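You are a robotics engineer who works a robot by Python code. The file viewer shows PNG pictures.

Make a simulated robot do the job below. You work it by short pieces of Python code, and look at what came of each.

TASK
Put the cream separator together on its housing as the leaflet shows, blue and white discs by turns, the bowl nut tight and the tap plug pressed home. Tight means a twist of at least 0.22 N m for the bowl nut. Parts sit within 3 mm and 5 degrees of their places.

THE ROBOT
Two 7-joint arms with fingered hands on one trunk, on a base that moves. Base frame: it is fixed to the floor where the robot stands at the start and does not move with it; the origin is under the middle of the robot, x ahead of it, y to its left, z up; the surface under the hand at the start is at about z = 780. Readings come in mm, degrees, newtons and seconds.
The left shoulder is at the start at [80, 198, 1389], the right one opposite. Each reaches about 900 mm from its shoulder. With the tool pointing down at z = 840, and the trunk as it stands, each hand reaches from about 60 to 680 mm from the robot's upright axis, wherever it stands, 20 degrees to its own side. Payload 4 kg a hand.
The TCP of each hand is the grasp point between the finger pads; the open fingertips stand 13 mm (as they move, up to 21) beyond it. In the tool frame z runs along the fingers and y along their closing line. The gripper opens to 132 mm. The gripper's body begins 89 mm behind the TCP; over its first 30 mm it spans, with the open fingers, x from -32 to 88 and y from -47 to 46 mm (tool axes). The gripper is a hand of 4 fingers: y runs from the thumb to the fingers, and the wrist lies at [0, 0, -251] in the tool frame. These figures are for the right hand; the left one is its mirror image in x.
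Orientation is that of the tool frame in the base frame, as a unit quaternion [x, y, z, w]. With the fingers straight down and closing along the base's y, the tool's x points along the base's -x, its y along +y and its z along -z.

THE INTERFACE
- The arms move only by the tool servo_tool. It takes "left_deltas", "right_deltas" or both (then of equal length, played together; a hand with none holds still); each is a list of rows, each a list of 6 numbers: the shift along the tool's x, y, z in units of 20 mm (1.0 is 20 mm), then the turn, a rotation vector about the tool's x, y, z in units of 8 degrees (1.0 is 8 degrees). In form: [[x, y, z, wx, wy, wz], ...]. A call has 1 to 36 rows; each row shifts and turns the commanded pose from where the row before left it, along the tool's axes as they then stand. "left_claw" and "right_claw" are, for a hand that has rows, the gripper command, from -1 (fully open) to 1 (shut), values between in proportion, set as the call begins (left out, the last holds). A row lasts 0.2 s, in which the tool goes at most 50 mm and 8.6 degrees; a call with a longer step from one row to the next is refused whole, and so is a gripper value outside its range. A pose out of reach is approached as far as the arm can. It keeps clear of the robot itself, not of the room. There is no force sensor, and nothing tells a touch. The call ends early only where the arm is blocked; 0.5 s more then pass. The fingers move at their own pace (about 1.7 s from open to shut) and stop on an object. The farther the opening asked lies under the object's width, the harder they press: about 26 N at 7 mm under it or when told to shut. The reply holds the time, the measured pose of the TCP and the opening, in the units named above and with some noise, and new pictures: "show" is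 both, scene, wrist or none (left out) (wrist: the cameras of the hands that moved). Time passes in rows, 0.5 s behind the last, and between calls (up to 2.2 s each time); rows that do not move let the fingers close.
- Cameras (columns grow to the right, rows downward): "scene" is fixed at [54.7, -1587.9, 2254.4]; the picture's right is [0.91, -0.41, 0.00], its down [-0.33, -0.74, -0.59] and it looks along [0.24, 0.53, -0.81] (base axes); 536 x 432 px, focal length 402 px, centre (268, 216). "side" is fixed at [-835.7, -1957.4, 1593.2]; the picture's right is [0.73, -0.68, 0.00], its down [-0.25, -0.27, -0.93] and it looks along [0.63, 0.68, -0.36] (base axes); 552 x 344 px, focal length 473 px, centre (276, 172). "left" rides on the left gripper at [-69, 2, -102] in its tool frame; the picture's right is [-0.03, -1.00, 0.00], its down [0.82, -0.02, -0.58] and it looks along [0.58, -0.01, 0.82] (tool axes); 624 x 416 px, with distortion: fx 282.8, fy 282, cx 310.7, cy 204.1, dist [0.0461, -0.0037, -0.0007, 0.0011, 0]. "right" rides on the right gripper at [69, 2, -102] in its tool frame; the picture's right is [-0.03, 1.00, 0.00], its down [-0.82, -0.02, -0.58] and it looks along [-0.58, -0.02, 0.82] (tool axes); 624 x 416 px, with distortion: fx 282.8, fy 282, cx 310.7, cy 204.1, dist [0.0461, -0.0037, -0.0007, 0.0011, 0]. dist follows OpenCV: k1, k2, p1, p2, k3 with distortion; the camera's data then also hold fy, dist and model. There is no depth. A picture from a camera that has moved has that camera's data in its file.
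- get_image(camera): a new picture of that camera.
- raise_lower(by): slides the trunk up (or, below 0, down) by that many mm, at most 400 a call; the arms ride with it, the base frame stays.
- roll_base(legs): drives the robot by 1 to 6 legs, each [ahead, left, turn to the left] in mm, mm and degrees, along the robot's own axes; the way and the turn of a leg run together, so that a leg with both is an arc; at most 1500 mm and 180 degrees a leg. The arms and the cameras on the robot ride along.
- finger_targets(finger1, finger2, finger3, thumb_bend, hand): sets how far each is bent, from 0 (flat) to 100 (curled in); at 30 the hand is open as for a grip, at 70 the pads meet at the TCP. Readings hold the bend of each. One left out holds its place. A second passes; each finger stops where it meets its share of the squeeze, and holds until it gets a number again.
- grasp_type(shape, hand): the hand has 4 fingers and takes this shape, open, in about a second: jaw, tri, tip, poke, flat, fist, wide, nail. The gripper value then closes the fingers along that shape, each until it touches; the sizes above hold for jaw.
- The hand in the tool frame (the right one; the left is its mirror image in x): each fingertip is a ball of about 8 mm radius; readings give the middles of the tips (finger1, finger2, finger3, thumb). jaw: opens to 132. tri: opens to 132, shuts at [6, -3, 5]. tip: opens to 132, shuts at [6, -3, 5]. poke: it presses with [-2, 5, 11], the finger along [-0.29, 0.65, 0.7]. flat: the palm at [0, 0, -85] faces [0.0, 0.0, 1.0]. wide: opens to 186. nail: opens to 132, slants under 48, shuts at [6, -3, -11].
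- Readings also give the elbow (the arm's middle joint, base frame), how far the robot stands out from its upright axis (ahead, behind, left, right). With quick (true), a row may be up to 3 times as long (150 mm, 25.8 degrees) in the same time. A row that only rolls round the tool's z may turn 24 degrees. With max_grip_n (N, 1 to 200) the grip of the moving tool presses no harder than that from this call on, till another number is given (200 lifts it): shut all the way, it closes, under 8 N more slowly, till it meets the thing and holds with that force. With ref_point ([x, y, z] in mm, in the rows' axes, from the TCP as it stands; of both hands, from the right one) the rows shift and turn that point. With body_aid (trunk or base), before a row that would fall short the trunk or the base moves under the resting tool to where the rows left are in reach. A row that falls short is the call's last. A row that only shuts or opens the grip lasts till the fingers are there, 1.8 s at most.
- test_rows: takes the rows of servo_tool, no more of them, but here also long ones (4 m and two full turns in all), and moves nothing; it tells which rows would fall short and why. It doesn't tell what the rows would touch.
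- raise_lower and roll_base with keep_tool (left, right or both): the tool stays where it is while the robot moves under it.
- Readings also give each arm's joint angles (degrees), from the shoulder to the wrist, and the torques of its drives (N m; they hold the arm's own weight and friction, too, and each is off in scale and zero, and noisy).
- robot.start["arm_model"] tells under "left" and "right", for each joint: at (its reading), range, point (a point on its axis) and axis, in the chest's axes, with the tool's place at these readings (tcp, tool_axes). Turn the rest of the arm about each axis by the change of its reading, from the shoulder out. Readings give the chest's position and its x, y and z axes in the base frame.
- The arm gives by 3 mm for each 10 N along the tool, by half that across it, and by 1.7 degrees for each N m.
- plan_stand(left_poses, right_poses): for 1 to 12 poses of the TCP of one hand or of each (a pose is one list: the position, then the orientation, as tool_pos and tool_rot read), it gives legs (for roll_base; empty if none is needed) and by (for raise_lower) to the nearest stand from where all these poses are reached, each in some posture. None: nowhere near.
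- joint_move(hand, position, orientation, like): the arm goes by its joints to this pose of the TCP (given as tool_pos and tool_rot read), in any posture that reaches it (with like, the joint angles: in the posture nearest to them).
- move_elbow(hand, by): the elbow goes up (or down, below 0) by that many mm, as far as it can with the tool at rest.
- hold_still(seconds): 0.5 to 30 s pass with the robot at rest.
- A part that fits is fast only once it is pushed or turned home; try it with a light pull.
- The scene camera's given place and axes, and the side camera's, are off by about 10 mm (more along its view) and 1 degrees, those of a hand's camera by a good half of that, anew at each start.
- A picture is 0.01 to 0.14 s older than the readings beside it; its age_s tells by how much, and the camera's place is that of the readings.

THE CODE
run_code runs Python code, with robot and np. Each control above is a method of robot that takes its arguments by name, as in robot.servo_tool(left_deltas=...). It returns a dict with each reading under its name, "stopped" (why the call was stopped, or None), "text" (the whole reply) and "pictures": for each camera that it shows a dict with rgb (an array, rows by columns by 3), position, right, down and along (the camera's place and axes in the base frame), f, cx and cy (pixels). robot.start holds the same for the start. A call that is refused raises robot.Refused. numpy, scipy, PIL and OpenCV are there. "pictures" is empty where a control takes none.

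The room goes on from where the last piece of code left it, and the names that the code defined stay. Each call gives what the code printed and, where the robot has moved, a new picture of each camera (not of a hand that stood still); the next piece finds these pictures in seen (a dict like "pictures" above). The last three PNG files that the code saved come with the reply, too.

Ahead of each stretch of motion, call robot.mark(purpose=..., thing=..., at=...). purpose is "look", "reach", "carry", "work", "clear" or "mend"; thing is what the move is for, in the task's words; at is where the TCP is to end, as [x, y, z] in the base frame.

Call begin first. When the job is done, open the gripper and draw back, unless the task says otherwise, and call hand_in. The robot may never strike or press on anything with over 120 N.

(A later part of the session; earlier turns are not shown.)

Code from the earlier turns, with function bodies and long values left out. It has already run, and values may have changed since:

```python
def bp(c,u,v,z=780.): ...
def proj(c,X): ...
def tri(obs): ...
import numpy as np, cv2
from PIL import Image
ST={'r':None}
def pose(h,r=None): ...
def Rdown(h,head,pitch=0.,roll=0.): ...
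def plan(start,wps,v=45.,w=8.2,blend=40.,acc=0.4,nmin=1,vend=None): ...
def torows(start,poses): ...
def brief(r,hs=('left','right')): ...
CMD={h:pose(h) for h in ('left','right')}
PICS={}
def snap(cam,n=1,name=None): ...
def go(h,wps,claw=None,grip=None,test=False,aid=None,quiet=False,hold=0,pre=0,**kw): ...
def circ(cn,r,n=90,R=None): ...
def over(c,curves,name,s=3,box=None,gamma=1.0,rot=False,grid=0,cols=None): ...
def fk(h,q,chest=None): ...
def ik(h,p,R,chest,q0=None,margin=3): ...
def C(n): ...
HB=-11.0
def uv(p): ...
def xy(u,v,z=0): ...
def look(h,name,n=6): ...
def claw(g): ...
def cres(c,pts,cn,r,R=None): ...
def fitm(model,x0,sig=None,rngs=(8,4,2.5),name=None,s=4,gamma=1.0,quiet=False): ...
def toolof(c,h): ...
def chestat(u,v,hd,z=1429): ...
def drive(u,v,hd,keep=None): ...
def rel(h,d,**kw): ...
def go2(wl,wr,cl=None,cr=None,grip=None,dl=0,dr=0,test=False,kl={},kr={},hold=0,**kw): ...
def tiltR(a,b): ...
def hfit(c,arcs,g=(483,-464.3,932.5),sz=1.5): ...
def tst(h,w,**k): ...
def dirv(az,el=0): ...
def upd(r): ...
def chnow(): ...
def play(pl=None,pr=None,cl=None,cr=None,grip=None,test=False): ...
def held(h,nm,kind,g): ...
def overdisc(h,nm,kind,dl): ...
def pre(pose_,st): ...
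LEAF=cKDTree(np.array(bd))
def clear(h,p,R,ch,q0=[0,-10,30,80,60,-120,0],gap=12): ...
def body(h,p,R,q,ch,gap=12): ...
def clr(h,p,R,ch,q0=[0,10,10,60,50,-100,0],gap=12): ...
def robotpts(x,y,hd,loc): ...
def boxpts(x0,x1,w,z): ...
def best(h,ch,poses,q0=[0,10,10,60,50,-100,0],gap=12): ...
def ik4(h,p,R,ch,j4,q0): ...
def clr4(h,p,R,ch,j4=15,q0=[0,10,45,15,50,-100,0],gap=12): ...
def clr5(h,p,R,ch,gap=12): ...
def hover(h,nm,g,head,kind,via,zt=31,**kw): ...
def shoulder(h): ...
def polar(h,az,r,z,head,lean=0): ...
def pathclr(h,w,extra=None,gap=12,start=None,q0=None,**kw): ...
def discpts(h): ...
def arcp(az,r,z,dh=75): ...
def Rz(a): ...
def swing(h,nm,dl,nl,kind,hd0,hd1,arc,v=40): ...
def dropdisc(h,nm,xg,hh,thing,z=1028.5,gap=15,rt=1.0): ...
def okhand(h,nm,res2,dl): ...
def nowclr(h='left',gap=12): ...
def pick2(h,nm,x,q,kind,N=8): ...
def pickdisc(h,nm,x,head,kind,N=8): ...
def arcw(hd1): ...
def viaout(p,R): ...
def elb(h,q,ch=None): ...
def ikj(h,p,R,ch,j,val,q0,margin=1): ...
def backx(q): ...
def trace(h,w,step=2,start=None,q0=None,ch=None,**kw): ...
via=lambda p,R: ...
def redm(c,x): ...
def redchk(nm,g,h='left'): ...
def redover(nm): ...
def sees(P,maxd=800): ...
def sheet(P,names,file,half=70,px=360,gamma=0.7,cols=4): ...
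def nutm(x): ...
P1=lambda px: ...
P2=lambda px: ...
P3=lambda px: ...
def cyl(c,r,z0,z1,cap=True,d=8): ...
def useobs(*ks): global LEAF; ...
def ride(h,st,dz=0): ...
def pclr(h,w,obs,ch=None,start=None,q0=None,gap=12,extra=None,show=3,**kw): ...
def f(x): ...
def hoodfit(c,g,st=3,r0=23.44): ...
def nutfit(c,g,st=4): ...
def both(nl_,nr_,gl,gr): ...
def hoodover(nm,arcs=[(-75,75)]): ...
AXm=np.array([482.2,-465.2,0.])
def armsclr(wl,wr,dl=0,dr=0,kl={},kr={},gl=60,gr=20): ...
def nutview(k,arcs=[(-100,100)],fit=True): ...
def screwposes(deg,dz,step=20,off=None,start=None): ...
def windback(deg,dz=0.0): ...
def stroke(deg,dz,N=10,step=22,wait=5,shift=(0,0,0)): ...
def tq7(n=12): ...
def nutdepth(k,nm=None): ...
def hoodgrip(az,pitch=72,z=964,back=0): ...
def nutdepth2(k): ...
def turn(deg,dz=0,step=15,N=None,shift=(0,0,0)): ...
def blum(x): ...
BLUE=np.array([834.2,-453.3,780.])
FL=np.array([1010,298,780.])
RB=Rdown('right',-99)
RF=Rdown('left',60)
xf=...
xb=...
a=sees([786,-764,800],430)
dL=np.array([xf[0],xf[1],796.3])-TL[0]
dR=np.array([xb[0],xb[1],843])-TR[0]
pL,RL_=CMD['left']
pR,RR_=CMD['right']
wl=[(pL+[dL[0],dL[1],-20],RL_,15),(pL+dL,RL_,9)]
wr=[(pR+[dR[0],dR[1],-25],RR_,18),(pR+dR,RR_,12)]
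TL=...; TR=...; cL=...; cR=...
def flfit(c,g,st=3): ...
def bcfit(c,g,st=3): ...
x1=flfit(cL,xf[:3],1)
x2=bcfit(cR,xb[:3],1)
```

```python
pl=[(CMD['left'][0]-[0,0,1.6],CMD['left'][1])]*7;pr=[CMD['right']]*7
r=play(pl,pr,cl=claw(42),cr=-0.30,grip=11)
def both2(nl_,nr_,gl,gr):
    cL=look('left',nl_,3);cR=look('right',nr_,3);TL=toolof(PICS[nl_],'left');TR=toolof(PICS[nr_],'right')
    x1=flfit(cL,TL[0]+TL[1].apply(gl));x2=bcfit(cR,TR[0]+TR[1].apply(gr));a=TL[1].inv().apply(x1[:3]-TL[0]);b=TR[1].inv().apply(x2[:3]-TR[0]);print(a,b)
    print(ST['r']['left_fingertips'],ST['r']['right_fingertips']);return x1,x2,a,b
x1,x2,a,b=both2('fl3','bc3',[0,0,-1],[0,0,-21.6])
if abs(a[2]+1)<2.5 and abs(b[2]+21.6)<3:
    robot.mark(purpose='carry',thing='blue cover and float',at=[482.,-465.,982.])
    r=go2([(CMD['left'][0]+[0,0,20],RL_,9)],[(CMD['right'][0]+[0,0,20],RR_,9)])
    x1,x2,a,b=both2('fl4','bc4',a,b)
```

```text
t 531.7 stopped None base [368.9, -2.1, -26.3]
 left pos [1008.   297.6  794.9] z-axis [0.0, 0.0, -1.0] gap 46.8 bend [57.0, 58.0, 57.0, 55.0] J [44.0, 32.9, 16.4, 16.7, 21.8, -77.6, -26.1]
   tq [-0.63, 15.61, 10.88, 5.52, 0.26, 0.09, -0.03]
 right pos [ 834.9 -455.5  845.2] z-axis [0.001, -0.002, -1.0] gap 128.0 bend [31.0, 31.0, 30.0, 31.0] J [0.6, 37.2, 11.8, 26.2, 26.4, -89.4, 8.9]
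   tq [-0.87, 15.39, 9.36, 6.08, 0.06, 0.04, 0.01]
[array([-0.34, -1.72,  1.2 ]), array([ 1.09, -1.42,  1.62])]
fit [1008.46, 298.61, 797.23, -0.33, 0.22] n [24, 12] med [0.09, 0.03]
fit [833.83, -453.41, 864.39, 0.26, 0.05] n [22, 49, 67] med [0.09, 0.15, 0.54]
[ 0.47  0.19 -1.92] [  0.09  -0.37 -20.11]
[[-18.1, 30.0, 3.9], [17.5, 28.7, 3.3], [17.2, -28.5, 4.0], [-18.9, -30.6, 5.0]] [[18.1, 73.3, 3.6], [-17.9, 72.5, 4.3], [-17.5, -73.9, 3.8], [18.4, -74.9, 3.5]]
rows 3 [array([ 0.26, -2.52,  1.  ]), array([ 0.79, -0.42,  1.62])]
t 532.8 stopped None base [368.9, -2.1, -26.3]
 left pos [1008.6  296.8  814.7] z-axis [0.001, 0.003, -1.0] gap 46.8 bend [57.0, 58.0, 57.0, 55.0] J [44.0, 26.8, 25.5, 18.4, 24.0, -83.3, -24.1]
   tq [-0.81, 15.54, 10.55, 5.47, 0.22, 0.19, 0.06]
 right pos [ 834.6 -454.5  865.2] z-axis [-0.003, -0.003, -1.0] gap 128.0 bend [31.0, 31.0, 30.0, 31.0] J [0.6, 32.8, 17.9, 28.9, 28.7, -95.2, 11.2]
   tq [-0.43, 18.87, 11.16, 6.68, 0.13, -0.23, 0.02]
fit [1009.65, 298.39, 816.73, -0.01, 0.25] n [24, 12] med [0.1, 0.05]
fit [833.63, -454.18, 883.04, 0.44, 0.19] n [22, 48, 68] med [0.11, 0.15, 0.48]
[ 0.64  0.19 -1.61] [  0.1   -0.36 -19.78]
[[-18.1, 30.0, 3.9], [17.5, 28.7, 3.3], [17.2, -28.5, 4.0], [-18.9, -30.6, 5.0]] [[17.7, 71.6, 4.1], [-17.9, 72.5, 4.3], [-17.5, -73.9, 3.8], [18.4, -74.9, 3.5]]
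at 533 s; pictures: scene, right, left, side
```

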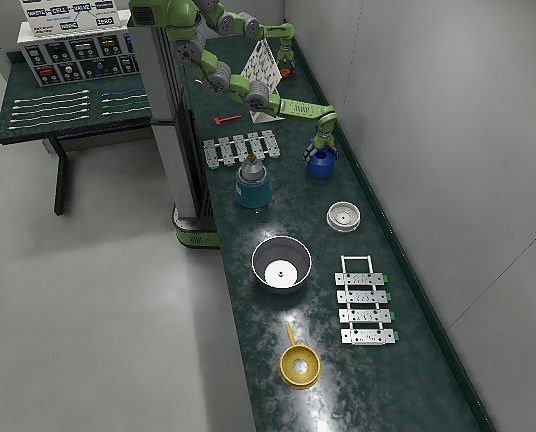

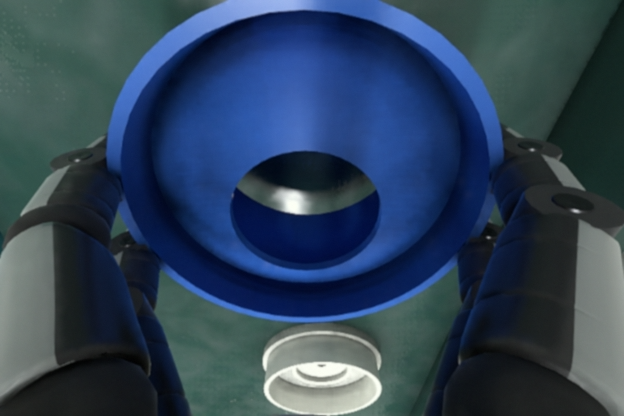

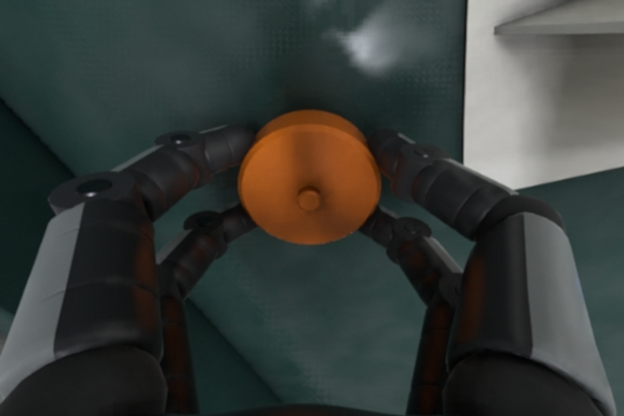

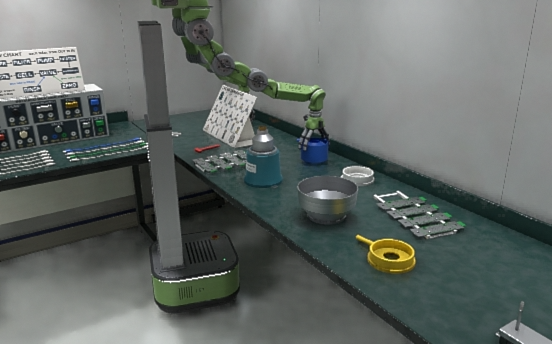

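```python
FLL=a.copy();BCL=b.copy()
X,res=tri([(C('rd8'),388,299),(C('nR16'),360,318),(C('A_r1'),429,322.5),(C('rd5'),385.5,289.5),(C('D_R'),407.3,23.5)]);print(X,res)
SPaz=np.degrees(np.arctan2(X[1]+454,X[0]-833.5));print('spout az',SPaz)
stY=(320,-680,20);chY=chestat(*stY,z=1425)
wl=[(CMD['left'][0]+[0,0,70],RF,25),(xy(905,440,1118),Rdown('left',20),40)]
wr=[(CMD['right'][0]+[0,0,60],RB,25),(xy(835,-265,1115),RB,40)]
exB=np.vstack([circ([0,0,63],68,24),circ([0,0,-20],68,24),np.linspace([70,0,-2],[145,0,8],5)])
ql=pclr('left',wl,('leaf','wall'),gap=47,blend=60,extra=circ([0,0,14],30,12))
qr=pclr('right',wr,('housing','wall'),gap=128,blend=60,extra=exB)
def rideclr(st,poses,qs,obs,gaps,extras,n=10):
    x,y,hd=ST['r']['robot x, y, heading'];t=xy(st[0],st[1],0);th=np.radians(st[2]+HB-hd);d=t[:2]-[x,y];useobs(*obs);cz=ST['r']['chest position'][2]
    for h in poses:
        S=body(h,*poses[h],qs[h],chnow(),gaps[h]);p,R=poses[h]
        if extras.get(h) is not None: S=np.vstack([S,np.c_[p+R.apply(extras[h]),np.zeros(len(extras[h])),np.full(len(extras[h]),10)]])
        o=[]
        for s in np.linspace(0,1,n+1):
            f=np.sin(s*th/2)/np.sin(th/2) if abs(th)>1e-3 else s
            c=np.array([x,y,0])+Rz(np.degrees((s-1)*th/2)).apply([d[0],d[1],0])*f
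            W=Rz(np.degrees(s*th)).apply(S[:,:3]-[x,y,0])+c;dd=LEAF.query(W)[0]-S[:,3];o.append('%.0f(%d)'%(dd.min(),S[dd.argmin(),4]))
        print(h,o,'end',np.round(uv(Rz(np.degrees(th)).apply(p-[x,y,0])+t)))
rideclr(stY,{'left':wl[-1][:2],'right':wr[-1][:2]},{'left':ql,'right':qr},('leaf','wall','housing','tank','chamber'),{'left':47,'right':128},{'right':exB})
RB2=Rdown('right',-99+109.7-SPaz)
for z in(1112,982): print(np.round(ik('right',AXm+[0,0,z],RB2,chY,qr)[0]),ik('right',AXm+[0,0,z],RB2,chY,qr)[1])
```

```text
[ 856.99 -312.25  835.76] [array([-1.,  1.]), array([0.8, 0.1]), array([-0.5, -0.5]), array([-0.6,  0.1]), array([-2. , -2.2])]
spout az 80.58954716543624
0 [1008.  299.  824.] [ 44.  25.  28.  19.  25. -86. -23.] clr 29(4) back 45 
3 [1004.  295.  905.] [  44.   14.   38.   39.   36. -110.  -17.] clr 63(8) back 24 
6 [ 989.  277. 1012.] [  43.    7.   48.   54.   55. -141.  -14.] clr 36(9) back 11 
9 [ 974.  261. 1108.] [  41.    1.   75.   42.   71. -160.  -12.] clr 75(9) back -4 
10 [ 972.  259. 1118.] [  41.    0.   79.   39.   71. -161.  -13.] clr 82(9) back -5 
left rows 11 min clr 29 at 0
0 [ 834. -454.  875.] [  0.  32.  19.  30.  30. -98.  12.] clr 101(9)  
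3 [ 819. -446.  966.] [   0.   18.   42.   37.   41. -120.   23.] clr 129(9)  
6 [ 782. -426. 1077.] [   0.    5.   68.   40.   60. -148.   43.] clr 170(9)  
8 [ 769. -419. 1115.] [   0.    1.   80.   34.   66. -155.   48.] clr 183(9)  
right rows 9 min clr 101 at 0
left ['82(9)', '63(9)', '63(9)', '65(9)', '83(9)', '110(9)', '139(9)', '166(9)', '200(9)', '224(2)', '209(2)'] end [ 548.  -63. 1118.]
right ['183(9)', '176(10)', '168(10)', '169(10)', '178(10)', '183(9)', '176(9)', '166(9)', '155(9)', '141(9)', '126(9)'] end [ 898. -679. 1115.]
[ -58.    6.   82.   23.   57. -144.  104.] 0.0011385175010043662
[ -58.    3.   62.   33.   43. -123.   89.] 0.0014575985427183811
at 533 s; pictures: none, as the robot has not moved
```

```python
wl=[(CMD['left'][0]+[0,0,70],RF,25),(xy(935,470,1112),Rdown('left',20),40)]
ql=pclr('left',wl,('leaf','wall'),gap=47,blend=60,extra=circ([0,0,14],30,12),show=20)
if go2(wl,wr,test=True,kl=dict(blend=60),kr=dict(blend=60)):
    r=go2(wl,wr,kl=dict(blend=60),kr=dict(blend=60))
    x1,x2,a,b=both2('fl5','bc5',FLL,BCL)
    if r['stopped'] is None and np.linalg.norm(a-FLL)<2 and np.linalg.norm(b-BCL)<2.5 and pose('left')[0][2]>1105 and pose('right')[0][2]>1108:
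        rideclr(stY,{h:pose(h) for h in('left','right')},{h:np.array(r[h+'_joint angles']) for h in('left','right')},('leaf','wall','housing','tank','chamber'),{'left':47,'right':128},{'right':exB})
        r=drive(*stY);print(uv(np.array(r['robot x, y, heading'][:2]+[0])),r['chest position'])
        look('left','Y_L',3);look('right','Y_R',3)
```

```text
0 [1008.  299.  825.] [ 44.  24.  29.  19.  25. -86. -23.] clr 30(4) back 44 
9 [1008.  283. 1112.] [  43.   14.   63.   40.   69. -159.  -17.] clr 99(9) back 24 
left rows 10 min clr 30 at 0
10 every row is in reach
left fingertips at the last pose, as now bent (base frame): [[999.0, 248.0, 1109.0], [1033.0, 261.0, 1109.0], [1013.0, 316.0, 1109.0], [978.0, 304.0, 1109.0]]
right fingertips at the last pose, as now bent (base frame): [[842.0, -414.0, 1112.0], [838.0, -449.0, 1111.0], [692.0, -427.0, 1112.0], [697.0, -390.0, 1112.0]]
rows 10 [array([-0.3 , -1.36,  0.5 ]), array([-0.29, -3.14,  1.2 ])]
t 535.2 stopped None base [368.9, -2.1, -26.3]
 left pos [1007.2  281.6 1112.5] z-axis [-0.0, 0.002, -1.0] gap 46.8 bend [57.0, 58.0, 57.0, 55.0] J [42.3, 10.6, 77.0, 22.2, 54.8, -141.1, -31.5]
   tq [0.05, 13.82, 12.04, 6.1, 0.31, 0.02, 0.04]
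 right pos [ 768.8 -422.6 1116.2] z-axis [-0.003, -0.003, -1.0] gap 127.7 bend [31.0, 31.0, 30.0, 31.0] J [0.5, 0.2, 81.6, 32.3, 63.0, -151.4, 45.6]
   tq [-0.71, 13.61, 12.2, 7.41, 0.17, -0.12, -0.03]
fit [1007.82, 281.34, 1113.29, 0.22, 0.41] n [24, 12] med [0.16, 0.08]
fit [768.33, -421.37, 1133.96, 0.18, 0.43] n [22, 47, 72] med [0.09, 0.18, 0.51]
[ 0.93  0.15 -0.89] [  0.27  -0.38 -19.2 ]
[[-18.1, 30.0, 3.9], [17.5, 28.7, 3.3], [17.2, -28.5, 4.0], [-18.9, -30.6, 5.0]] [[17.7, 71.6, 4.1], [-17.9, 72.5, 4.3], [-17.5, -73.9, 3.8], [18.7, -73.5, 4.1]]
left ['99(9)', '66(9)', '59(9)', '58(9)', '67(9)', '91(9)', '121(9)', '150(9)', '178(9)', '214(9)', '236(2)'] end [ 556.  -23. 1112.]
right ['183(9)', '176(10)', '169(10)', '170(10)', '180(10)', '182(9)', '174(9)', '165(9)', '153(9)', '139(9)', '124(9)'] end [ 900. -681. 1116.]
leg [-74.34166282232712, -757.8849309156419, 35.3]
t 540.0 stopped None base [174.4, -721.4, 7.9]
 left pos [ 550.4 -128.1 1113.2] z-axis [0.001, 0.003, -1.0] gap 45.8 bend [57.0, 58.0, 57.0, 56.0] J [42.3, 10.5, 77.2, 22.0, 54.9, -141.3, -31.4]
   tq [-0.5, 14.58, 11.73, 6.1, 0.16, 0.2, -0.01]
 right pos [ 743.8 -845.7 1115.4] z-axis [-0.003, -0.001, -1.0] gap 126.0 bend [32.0, 32.0, 30.0, 32.0] J [0.5, 0.1, 81.7, 32.4, 63.0, -151.4, 45.6]
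   tq [-0.8, 14.14, 11.99, 7.14, -0.02, -0.07, -0.01]
wanted [ 184.37 -728.57] 9.0
[ 308.85 -674.87    0.  ] [177.3, -717.6, 1433.6]
at 540 s; pictures: scene, right, left, side
```

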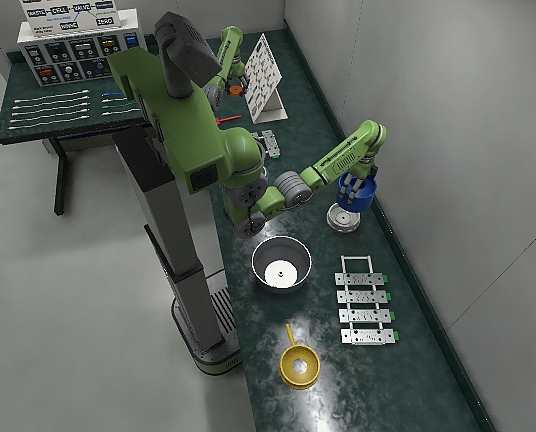

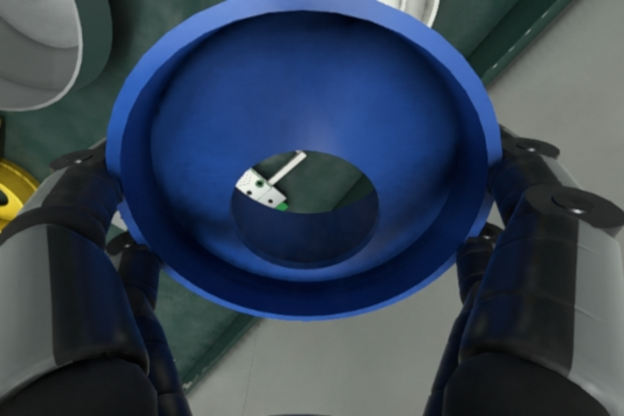

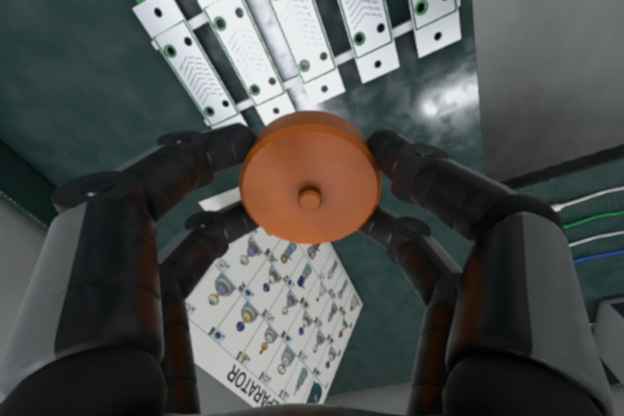

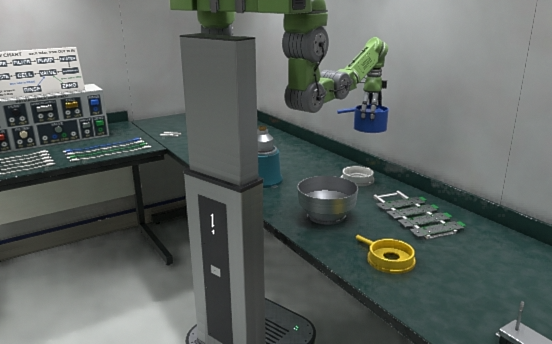

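```python
ch=chnow();print(shoulder('left'),shoulder('right'))
q0=np.array(ST['r']['left_joint angles'])
for az,dist,z,pitch in[(75,250,1000,0),(90,270,1000,0),(105,270,1000,0),(120,300,1000,0),(60,260,1000,0),(45,260,1000,0)]:
    P=AXm+dist*dirv(az)+[0,0,z];o=[]
    for j7 in(-150,150):
        q=q0.copy();q[6]=j7;q,ep,er=ik('left',P,Rdown('left',az-180,pitch),ch,q);o.append((np.round(q).tolist(),round(ep+er,1),round(backx(q))))
    print(az,dist,o)
```

```text
[ 226.45 -511.   1433.8 ] [ 280.78 -902.33 1434.  ]
75 250 [([34.0, 6.0, 29.0, 82.0, 68.0, -158.0, -169.0], np.float64(0.0), 9), ([34.0, -17.0, 88.0, 24.0, 40.0, -119.0, 163.0], np.float64(0.0), -44)]
90 270 [([43.0, -8.0, 48.0, 74.0, 62.0, -150.0, -169.0], np.float64(0.0), -22), ([43.0, -25.0, 92.0, 30.0, 41.0, -119.0, 169.0], np.float64(1.3), -56)]
105 270 [([51.0, -28.0, 69.0, 68.0, 55.0, -141.0, -169.0], np.float64(0.0), -53), ([54.0, -42.0, 92.0, 50.0, 42.0, -118.0, 169.0], np.float64(18.0), -69)]
120 300 [([63.0, -40.0, 76.0, 71.0, 53.0, -138.0, -168.0], np.float64(0.0), -47), ([68.0, -54.0, 92.0, 62.0, 42.0, -117.0, 169.0], np.float64(22.1), -47)]
60 260 [([26.0, 33.0, -12.0, 96.0, 71.0, -161.0, -169.0], np.float64(10.3), 78), ([27.0, -2.0, 72.0, 29.0, 42.0, -122.0, 157.0], np.float64(0.0), -8)]
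45 260 [([18.0, 37.0, -12.0, 90.0, 71.0, -161.0, -169.0], np.float64(29.9), 98), ([20.0, 6.0, 68.0, 22.0, 40.0, -118.0, 147.0], np.float64(0.0), 16)]
at 540 s; pictures: none, as the robot has not moved
```

```python
PV=AXm+285*dirv(88)+[0,0,1005];RV=Rdown('left',-103)
pl0=CMD['left'][0]
wl=[(0.5*(pl0+PV)+[8,8,0],Rdown('left',155)),(PV,RV)]
pB=AXm+[0,0,1110]-RB2.apply([0.2,-0.37,0])
wr=[(np.array([665,-610,1115.]),Rdown('right',-67)),(pB,RB2)]
kl=dict(blend=30,w=19);kr=dict(blend=90,v=40)
ql=pclr('left',wl,('leaf','housing'),gap=47,show=3,**kl)
qr=pclr('right',wr,('housing','wall'),gap=128,extra=exB,**kr)
print(armsclr(wl,wr+[(pB-[0,0,130],RB2)],0,0,kl,kr,47,128))
try:
    ok=go2(wl,wr,test=True,kl=kl,kr=kr)
    if ok:
        r=go2(wl,wr,kl=kl,kr=kr);cL=look('left','bcL1',4);cR=look('right','bc6',3)
except robot.Refused as e: print(e)
```

```text
Traceback (most recent call last):
  File "code252", line 7, in <module>
    ql=pclr('left',wl,('leaf','housing'),gap=47,show=3,**kl)
TypeError: pclr() got multiple values for argument 'w'
at 540 s; pictures: none, as the robot has not moved
```

```python
def pclr(h,wp,obs,ch=None,start=None,q0=None,gap=12,extra=None,show=3,**kw):
    useobs(*obs);ch=ch or chnow();pl=plan(start or CMD[h],wp,**kw);q=np.array(ST['r'][h+'_joint angles'] if q0 is None else q0,float);o=[]
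    for i,(p,R) in enumerate(pl):
        q,ep,er=ik(h,p,R,ch,q);S=body(h,p,R,q,ch,gap)
        if extra is not None: S=np.vstack([S,np.c_[p+R.apply(extra),np.zeros(len(extra)),np.full(len(extra),10)]])
        d=LEAF.query(S[:,:3])[0]-S[:,3];o.append(d.min())
        if show and (i%show==0 or i==len(pl)-1): print(i,np.round(p),np.round(q),'clr %.0f(%d)'%(d.min(),S[d.argmin(),4]),'back %.0f'%backx(q) if q[0]>2 else '','ERR %.1f'%(ep+er) if ep+er>0.5 else '')
    print(h,'rows',len(pl),'min clr %.0f at %d'%(min(o),np.argmin(o)));return q
ql=pclr('left',wl,('leaf','housing'),gap=47,show=3,**kl)
qr=pclr('right',wr,('housing','wall'),gap=128,extra=exB,**kr)
ac=armsclr(wl,wr+[(pB-[0,0,130],RB2)],0,0,kl,kr,47,128);print(ac)
try:
    ok=go2(wl,wr,test=True,kl=kl,kr=kr)
    if ok and ac.min()>30:
        r=go2(wl,wr,kl=kl,kr=kr);cL=look('left','bcL1',4);cR=look('right','bc6',3)
except robot.Refused as e: print(e)
```

```text
0 [ 550. -129. 1111.] [  42.   10.   77.   22.   54. -140.  -27.] clr 238(2) back 17 
3 [ 539. -138. 1084.] [  42.    4.   83.   18.   48. -132.   16.] clr 238(2) back 4 
6 [ 525. -151. 1054.] [  43.   -3.   89.   14.   43. -124.   68.] clr 228(9) back -12 
9 [ 505. -169. 1024.] [  43.  -13.   91.   19.   41. -121.  122.] clr 194(9) back -33 
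12 [ 492. -180. 1005.] [  43.  -19.   92.   23.   40. -118.  156.] clr 186(9) back -44 
left rows 13 min clr 186 at 12
0 [ 741. -836. 1115.] [  -0.   -0.   81.   32.   63. -151.   46.] clr 136(9)  
3 [ 710. -745. 1115.] [ -12.   -3.   85.   31.   61. -149.   57.] clr 183(9)  
6 [ 669. -639. 1115.] [ -26.    0.   85.   26.   58. -145.   69.] clr 141(10)  
9 [ 595. -554. 1113.] [ -40.   -0.   87.   23.   56. -142.   82.] clr 60(10)  
12 [ 508. -485. 1111.] [ -54.    2.   88.   19.   53. -139.   94.] clr 24(10)  
14 [ 483. -465. 1110.] [ -57.    4.   87.   16.   52. -137.   97.] clr 52(10)  
right rows 15 min clr 16 at 11
[291. 286. 278. 267. 255. 241. 225. 209. 192. 166. 127.  90.  64.  64.  75.  74.  74.]
15 every row is in reach
left fingertips at the last pose, as now bent (base frame): [[467.0, -156.0, 999.0], [460.0, -191.0, 1000.0], [515.0, -204.0, 1000.0], [524.0, -169.0, 999.0]]
right fingertips at the last pose, as now bent (base frame): [[542.0, -424.0, 1106.0], [555.0, -458.0, 1106.0], [419.0, -508.0, 1107.0], [407.0, -474.0, 1107.0]]
row 2 steps farther than a row can; nothing moved
at 540 s; pictures: scene, side
```

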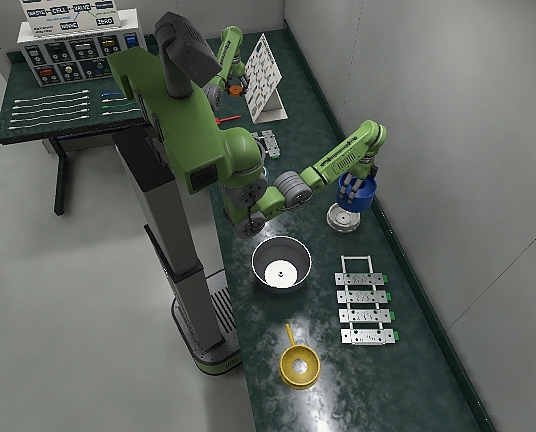

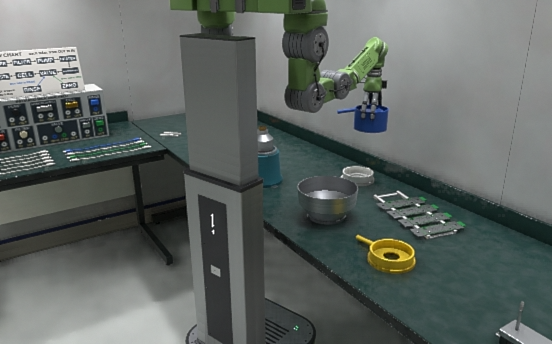

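```python
kl=dict(blend=30)
ac=armsclr(wl,wr,0,4,kl,kr,47,128);print(ac)
if go2(wl,wr,dr=4,test=True,kl=kl,kr=kr) and ac.min()>30:
    r=go2(wl,wr,dr=4,kl=kl,kr=kr);cL=look('left','bcL1',4);cR=look('right','bc6',3)
    TR=toolof(PICS['bc6'],'right');x2=bcfit(cR,TR[0]+TR[1].apply(BCL));print(TR[1].inv().apply(x2[:3]-TR[0]))
    over(cL,[circ(AXm+[0,0,932.4],55.5),circ(x2[:3]-[0,0,83],68.2),circ(AXm+[0,0,980],45.8)],'a.png',4,(180,220,480,416),0.7,rot=True)
```

```text
[292. 291. 289. 287. 285. 282. 276. 268. 258. 246. 232. 218. 203. 181. 145. 109.  75.  54.  44.  42.  40.  40.  39.  38.  38.  38.  38.  38.]
28 every row is in reach
left fingertips at the last pose, as now bent (base frame): [[467.0, -156.0, 1000.0], [460.0, -192.0, 1001.0], [515.0, -204.0, 1001.0], [524.0, -169.0, 1000.0]]
right fingertips at the last pose, as now bent (base frame): [[542.0, -424.0, 1106.0], [555.0, -458.0, 1106.0], [419.0, -508.0, 1107.0], [407.0, -474.0, 1107.0]]
rows 28 [array([-1.45, -1.03,  0.2 ]), array([ 1.88, -0.24, -0.2 ])]
t 546.9 stopped None base [174.4, -721.4, 7.9]
 left pos [ 490.7 -181.4 1005.2] z-axis [0.001, -0.002, -1.0] gap 45.8 bend [57.0, 58.0, 57.0, 56.0] J [43.8, -19.9, 96.4, 22.5, 42.5, -122.4, 158.0]
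   tq [0.16, 8.41, 12.09, 6.73, 0.17, 0.21, -0.02]
 right pos [ 484.5 -465.5 1109.8] z-axis [-0.004, -0.002, -1.0] gap 127.1 bend [31.0, 32.0, 30.0, 32.0] J [-57.4, 6.2, 91.5, 10.8, 53.4, -139.2, 98.0]
   tq [-0.35, 14.49, 11.97, 8.25, 0.06, 0.02, -0.07]
fit [483.0, -465.68, 1127.16, 0.29, 0.41] n [22, 43, 68] med [0.14, 0.14, 0.56]
[  0.28  -0.31 -19.  ]
at 547 s; pictures: scene, right, left, side, a.png
```

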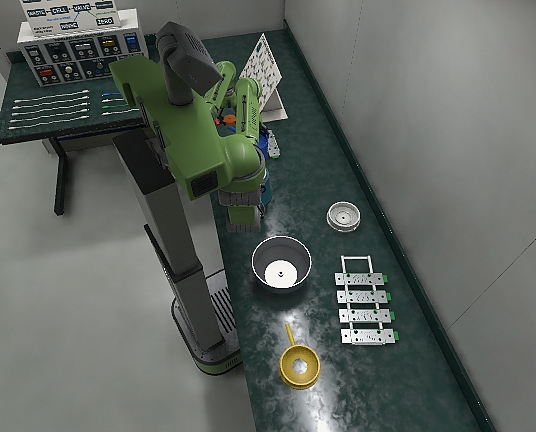

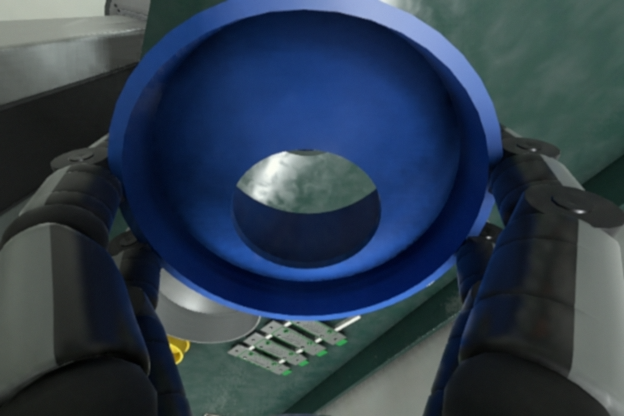

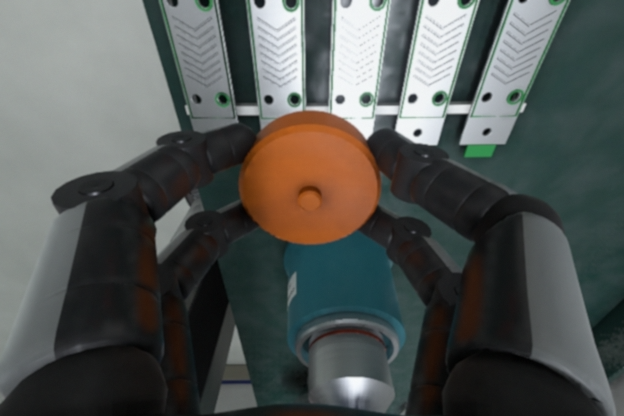

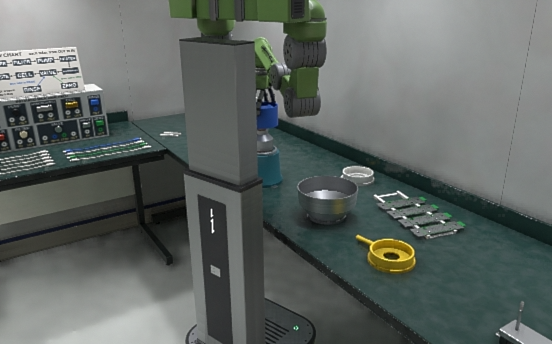

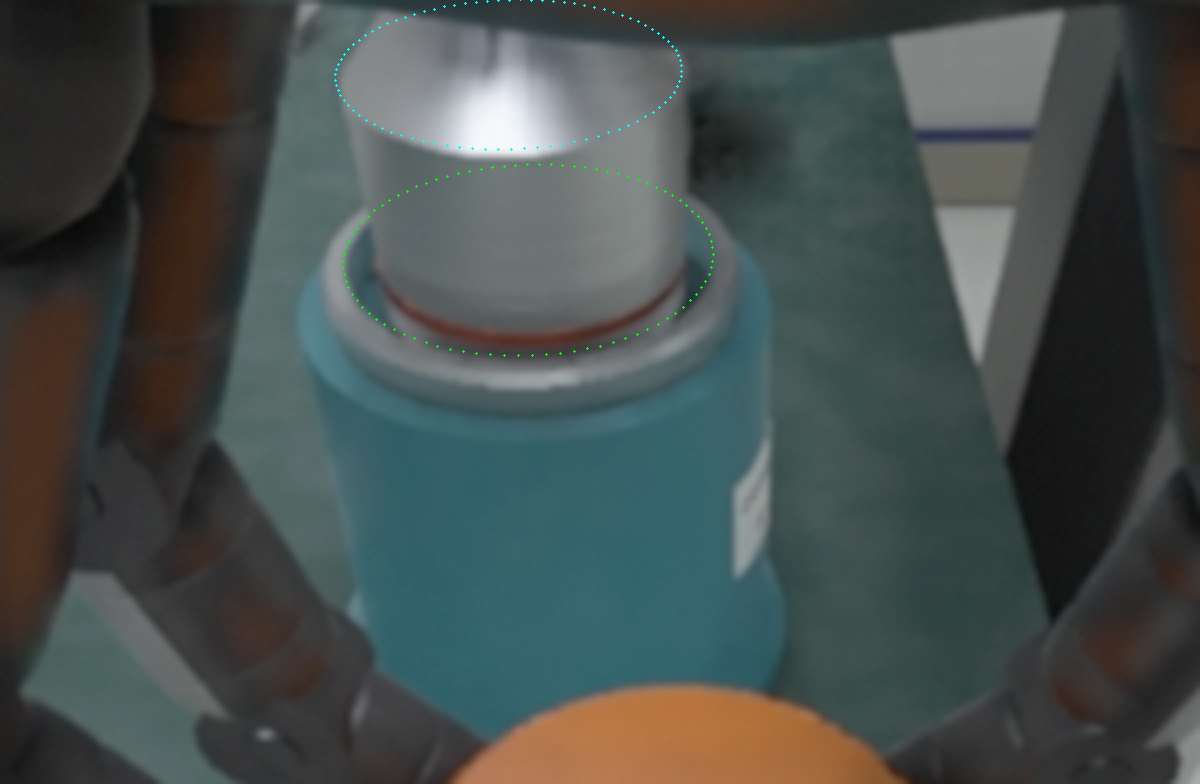

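```python
BCL=np.array([0.28,-0.33,-19.0])
p,R=CMD['right'];d=np.array([482.0,-464.8,1024.5])-x2[:3];print(d)
r=go('right',[(p+[d[0],d[1],-25],R,18),(p+d,R,20)],blend=10,quiet=True);brief(r,('right',))
def coverview(k):
    cL=look('left','bcL%d'%k,4);cR=look('right','bcR%d'%k,3);TR=toolof(PICS['bcR%d'%k],'right');cd=TR[0]+TR[1].apply(BCL)
    xn=fitm(lambda x:[(cR,x[:3],16.28,'or',1,[(70,290)]),(cR,x[:3],8.0,'lum',-1,[(0,360)])],[482,-464.8,1031.5],sig=[4,4,1.5],rngs=(8,4,2))
    print('cover top',cd,'rel nut',cd-xn[:3]+[0,0,1031.5])
    i1=over(cR,[circ(xn,16.28,40),circ(cd+[0,0,.7],27.76,50),circ(cd,68.2)],None,2.5,(150,80,470,340),0.7,grid=20)
    i2=over(cL,[circ(AXm+[0,0,932.4],55.5),circ(cd-[0,0,83],68.2)],None,4.5,(270,272,430,416),0.7,rot=True)
    H=max(i1.shape[0],i2.shape[0]);Image.fromarray(np.hstack([np.pad(i,((0,H-i.shape[0]),(0,4),(0,0))) for i in(i1,i2)])).save('a.png');return cd-xn[:3]+[0,0,1031.5]
e=coverview(2)
```

```text
[  -1.      0.88 -102.66]
t 549.5 stopped None base [174.4, -721.4, 7.9]
 right pos [ 481.9 -464.9 1007.8] z-axis [-0.003, -0.0, -1.0] gap 127.1 bend [31.0, 32.0, 30.0, 32.0] J [-57.6, 0.7, 77.0, 22.2, 43.4, -124.2, 88.3]
   tq [-0.55, 13.96, 12.22, 7.64, 0.03, -0.01, 0.0]
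fit [481.69, -463.68, 1031.16] n [44, 72] med [0.24, 0.13]
cover top [ 481.16 -463.68 1023.75] rel nut [  -0.53   -0.   1024.09]
at 550 s; pictures: scene, right, side, a.png
```

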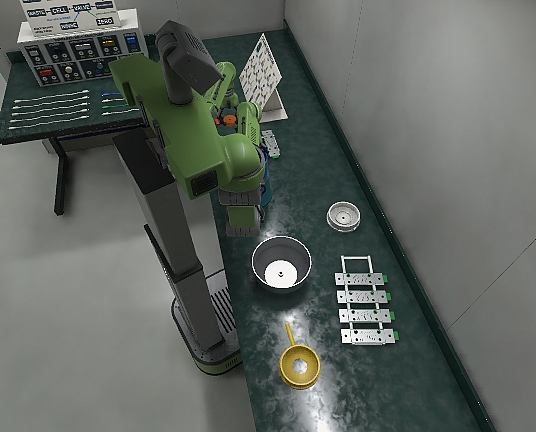

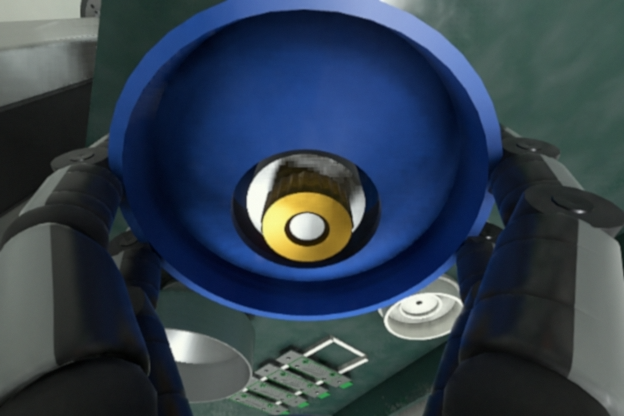

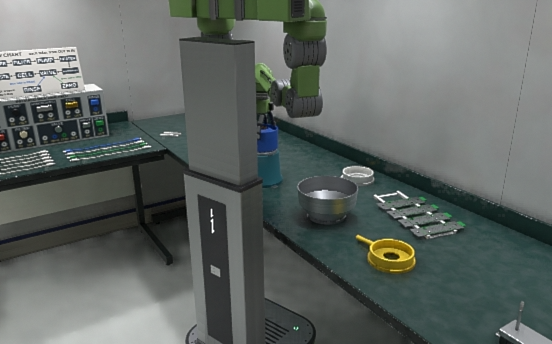

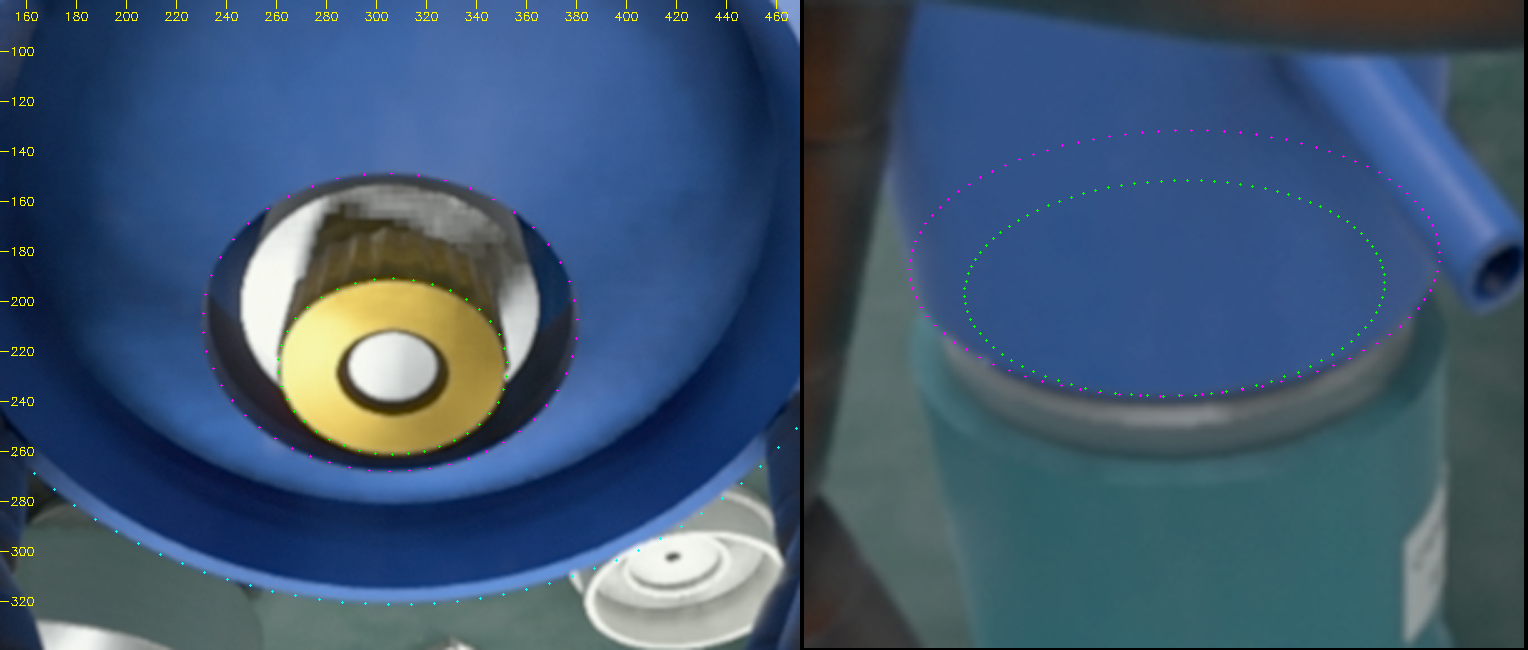

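```python
import inspect
import types
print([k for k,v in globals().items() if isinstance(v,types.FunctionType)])
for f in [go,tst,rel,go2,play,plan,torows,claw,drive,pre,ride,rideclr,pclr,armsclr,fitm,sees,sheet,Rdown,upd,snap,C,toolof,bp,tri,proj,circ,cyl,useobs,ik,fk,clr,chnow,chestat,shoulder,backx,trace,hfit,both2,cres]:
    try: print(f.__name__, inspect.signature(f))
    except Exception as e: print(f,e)
print(CMD)
d=coverview(20)
s=look('scene','s20',3); sd=look('side','sd20',3)
Image.fromarray(np.asarray(s['rgb'],np.uint8)).resize((1072,864),Image.BICUBIC).save('b.png')
Image.fromarray(np.asarray(sd['rgb'],np.uint8)).resize((1104,688),Image.BICUBIC).save('c.png')
```

```text
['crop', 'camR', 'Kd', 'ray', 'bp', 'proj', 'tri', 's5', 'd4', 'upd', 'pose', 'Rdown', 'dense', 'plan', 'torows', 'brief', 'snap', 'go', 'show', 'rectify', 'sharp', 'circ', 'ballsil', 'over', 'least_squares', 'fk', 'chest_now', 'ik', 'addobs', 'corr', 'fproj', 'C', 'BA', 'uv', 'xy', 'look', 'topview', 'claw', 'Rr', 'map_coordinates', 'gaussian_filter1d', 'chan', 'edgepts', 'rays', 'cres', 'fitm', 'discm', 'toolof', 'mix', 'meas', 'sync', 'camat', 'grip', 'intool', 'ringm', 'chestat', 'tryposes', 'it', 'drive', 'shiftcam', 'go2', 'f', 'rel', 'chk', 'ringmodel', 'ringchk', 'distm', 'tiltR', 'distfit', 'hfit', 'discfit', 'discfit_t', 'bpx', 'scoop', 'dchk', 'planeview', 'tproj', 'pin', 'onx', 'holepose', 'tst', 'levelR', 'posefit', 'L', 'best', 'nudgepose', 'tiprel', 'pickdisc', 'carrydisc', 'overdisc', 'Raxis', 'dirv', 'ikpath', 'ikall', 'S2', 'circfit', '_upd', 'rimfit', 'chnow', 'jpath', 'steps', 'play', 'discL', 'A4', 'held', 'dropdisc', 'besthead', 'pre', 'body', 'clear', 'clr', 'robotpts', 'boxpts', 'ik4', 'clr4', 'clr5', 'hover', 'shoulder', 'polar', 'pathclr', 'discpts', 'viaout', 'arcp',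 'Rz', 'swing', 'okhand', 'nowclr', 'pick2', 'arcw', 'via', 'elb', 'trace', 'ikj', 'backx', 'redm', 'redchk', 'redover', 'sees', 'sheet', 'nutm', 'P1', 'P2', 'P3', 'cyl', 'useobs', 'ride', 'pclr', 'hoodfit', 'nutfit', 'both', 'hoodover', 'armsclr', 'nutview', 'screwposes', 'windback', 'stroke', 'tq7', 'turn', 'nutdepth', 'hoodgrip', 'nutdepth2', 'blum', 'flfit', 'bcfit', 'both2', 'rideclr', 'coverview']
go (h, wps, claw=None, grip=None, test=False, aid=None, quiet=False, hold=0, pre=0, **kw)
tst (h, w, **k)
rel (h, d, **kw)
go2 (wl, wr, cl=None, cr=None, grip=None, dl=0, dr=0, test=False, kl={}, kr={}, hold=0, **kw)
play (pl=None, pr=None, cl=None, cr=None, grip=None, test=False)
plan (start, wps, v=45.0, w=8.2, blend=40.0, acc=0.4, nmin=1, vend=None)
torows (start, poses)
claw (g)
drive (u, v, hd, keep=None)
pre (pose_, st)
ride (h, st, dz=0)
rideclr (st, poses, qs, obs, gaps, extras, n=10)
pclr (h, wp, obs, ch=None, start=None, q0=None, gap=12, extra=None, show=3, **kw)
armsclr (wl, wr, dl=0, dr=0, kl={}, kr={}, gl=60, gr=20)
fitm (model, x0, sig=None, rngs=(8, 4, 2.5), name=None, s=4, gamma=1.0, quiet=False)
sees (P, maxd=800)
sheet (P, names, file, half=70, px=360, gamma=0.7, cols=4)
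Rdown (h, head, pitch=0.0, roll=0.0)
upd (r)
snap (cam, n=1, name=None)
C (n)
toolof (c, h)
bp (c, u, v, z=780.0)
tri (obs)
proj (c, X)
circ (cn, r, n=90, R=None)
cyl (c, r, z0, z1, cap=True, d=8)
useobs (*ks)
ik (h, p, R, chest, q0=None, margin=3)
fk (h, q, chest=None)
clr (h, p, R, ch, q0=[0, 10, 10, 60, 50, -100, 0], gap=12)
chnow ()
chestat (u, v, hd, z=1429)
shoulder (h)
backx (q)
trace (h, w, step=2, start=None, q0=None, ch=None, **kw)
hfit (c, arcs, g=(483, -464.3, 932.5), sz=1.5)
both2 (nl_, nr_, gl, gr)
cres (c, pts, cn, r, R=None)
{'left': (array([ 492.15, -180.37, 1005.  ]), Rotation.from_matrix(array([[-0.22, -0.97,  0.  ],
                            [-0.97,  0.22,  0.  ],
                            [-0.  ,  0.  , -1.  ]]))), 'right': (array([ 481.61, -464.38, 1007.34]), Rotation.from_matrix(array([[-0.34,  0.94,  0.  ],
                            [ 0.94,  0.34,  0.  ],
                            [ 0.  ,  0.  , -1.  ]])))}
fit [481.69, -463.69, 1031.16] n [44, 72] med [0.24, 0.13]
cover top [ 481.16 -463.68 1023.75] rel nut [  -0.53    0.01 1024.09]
at 550 s; pictures: a.png, b.png, c.png
```

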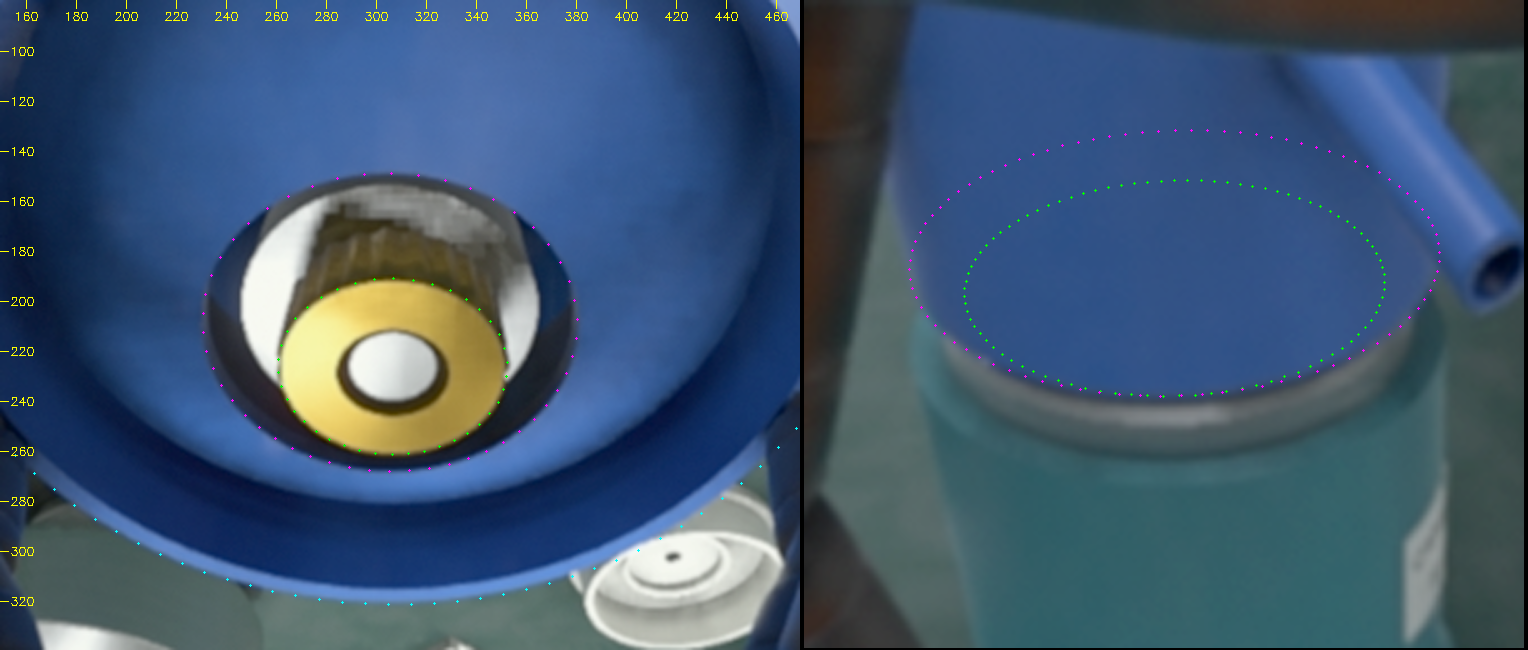

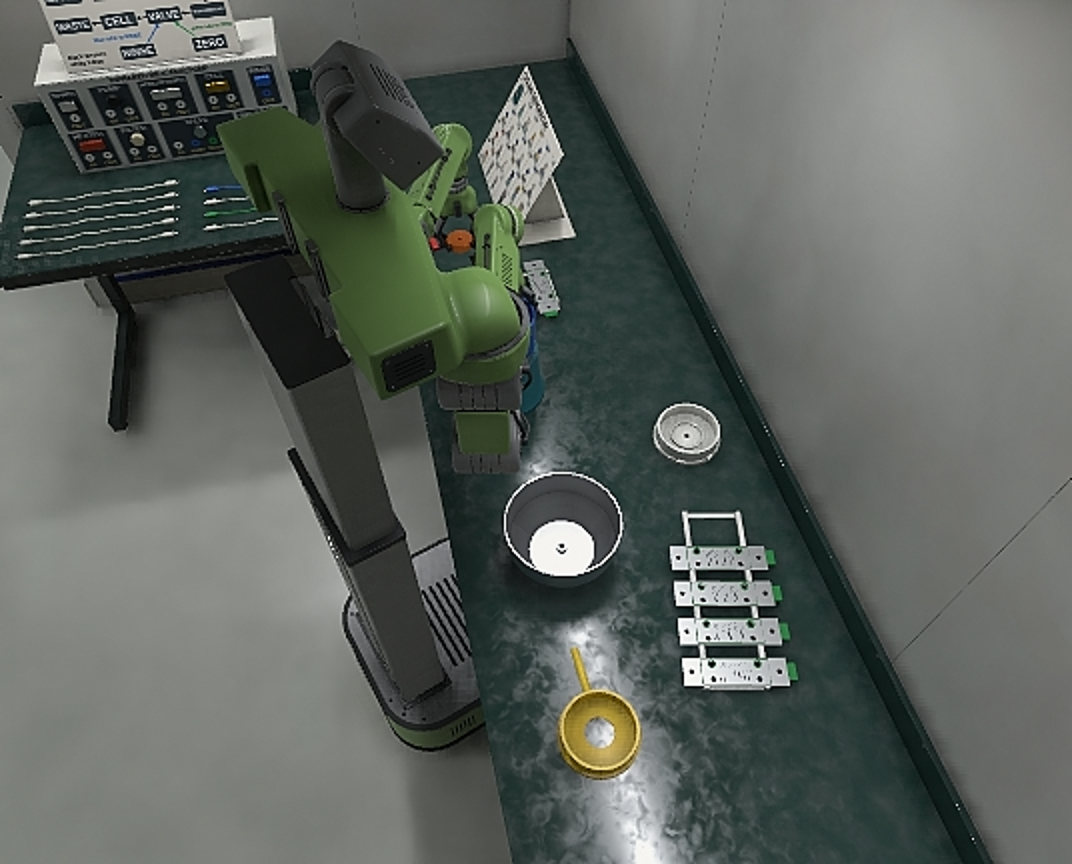

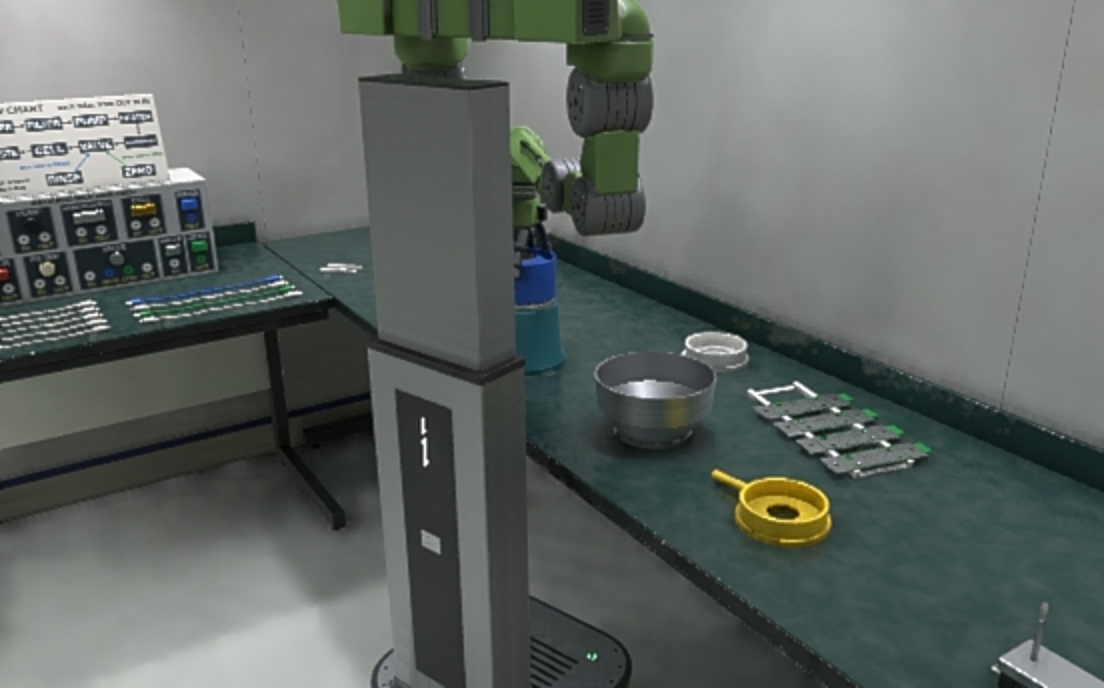

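```python
p,R=CMD['right']
tgt=p+np.array([0.5,0,-15])
robot.mark(purpose='carry',thing='blue cover',at=[482.2,-464.8,988])
r=go('right',[(p+[0.5,0,-4],R,4),(tgt,R,3)],blend=2)
print(ST['r']['right_joint angles'],ST['r']['right_joint torques'])
d=coverview(21)
```

```text
rows 5 err [-0.71  0.18 -1.74] [-0.19  0.13  0.25]
t 551.0 stopped None base [174.4, -721.4, 7.9]
 right pos [ 481.4 -464.2  990.6] z-axis [-0.002, -0.003, -1.0] gap 127.1 bend [31.0, 32.0, 30.0, 32.0] J [-57.7, 0.9, 74.6, 22.7, 41.8, -121.7, 86.9]
   tq [-0.43, 14.08, 12.56, 8.08, 0.27, 0.18, -0.11]
[-57.7, 0.9, 74.6, 22.7, 41.8, -121.7, 86.9] [-0.43, 14.08, 12.56, 8.08, 0.27, 0.18, -0.11]
fit [480.97, -464.78, 1032.35] n [44, 67] med [0.25, 0.33]
cover top [ 480.26 -464.1  1009.9 ] rel nut [  -0.71    0.68 1009.05]
at 551 s; pictures: scene, right, side, a.png
```

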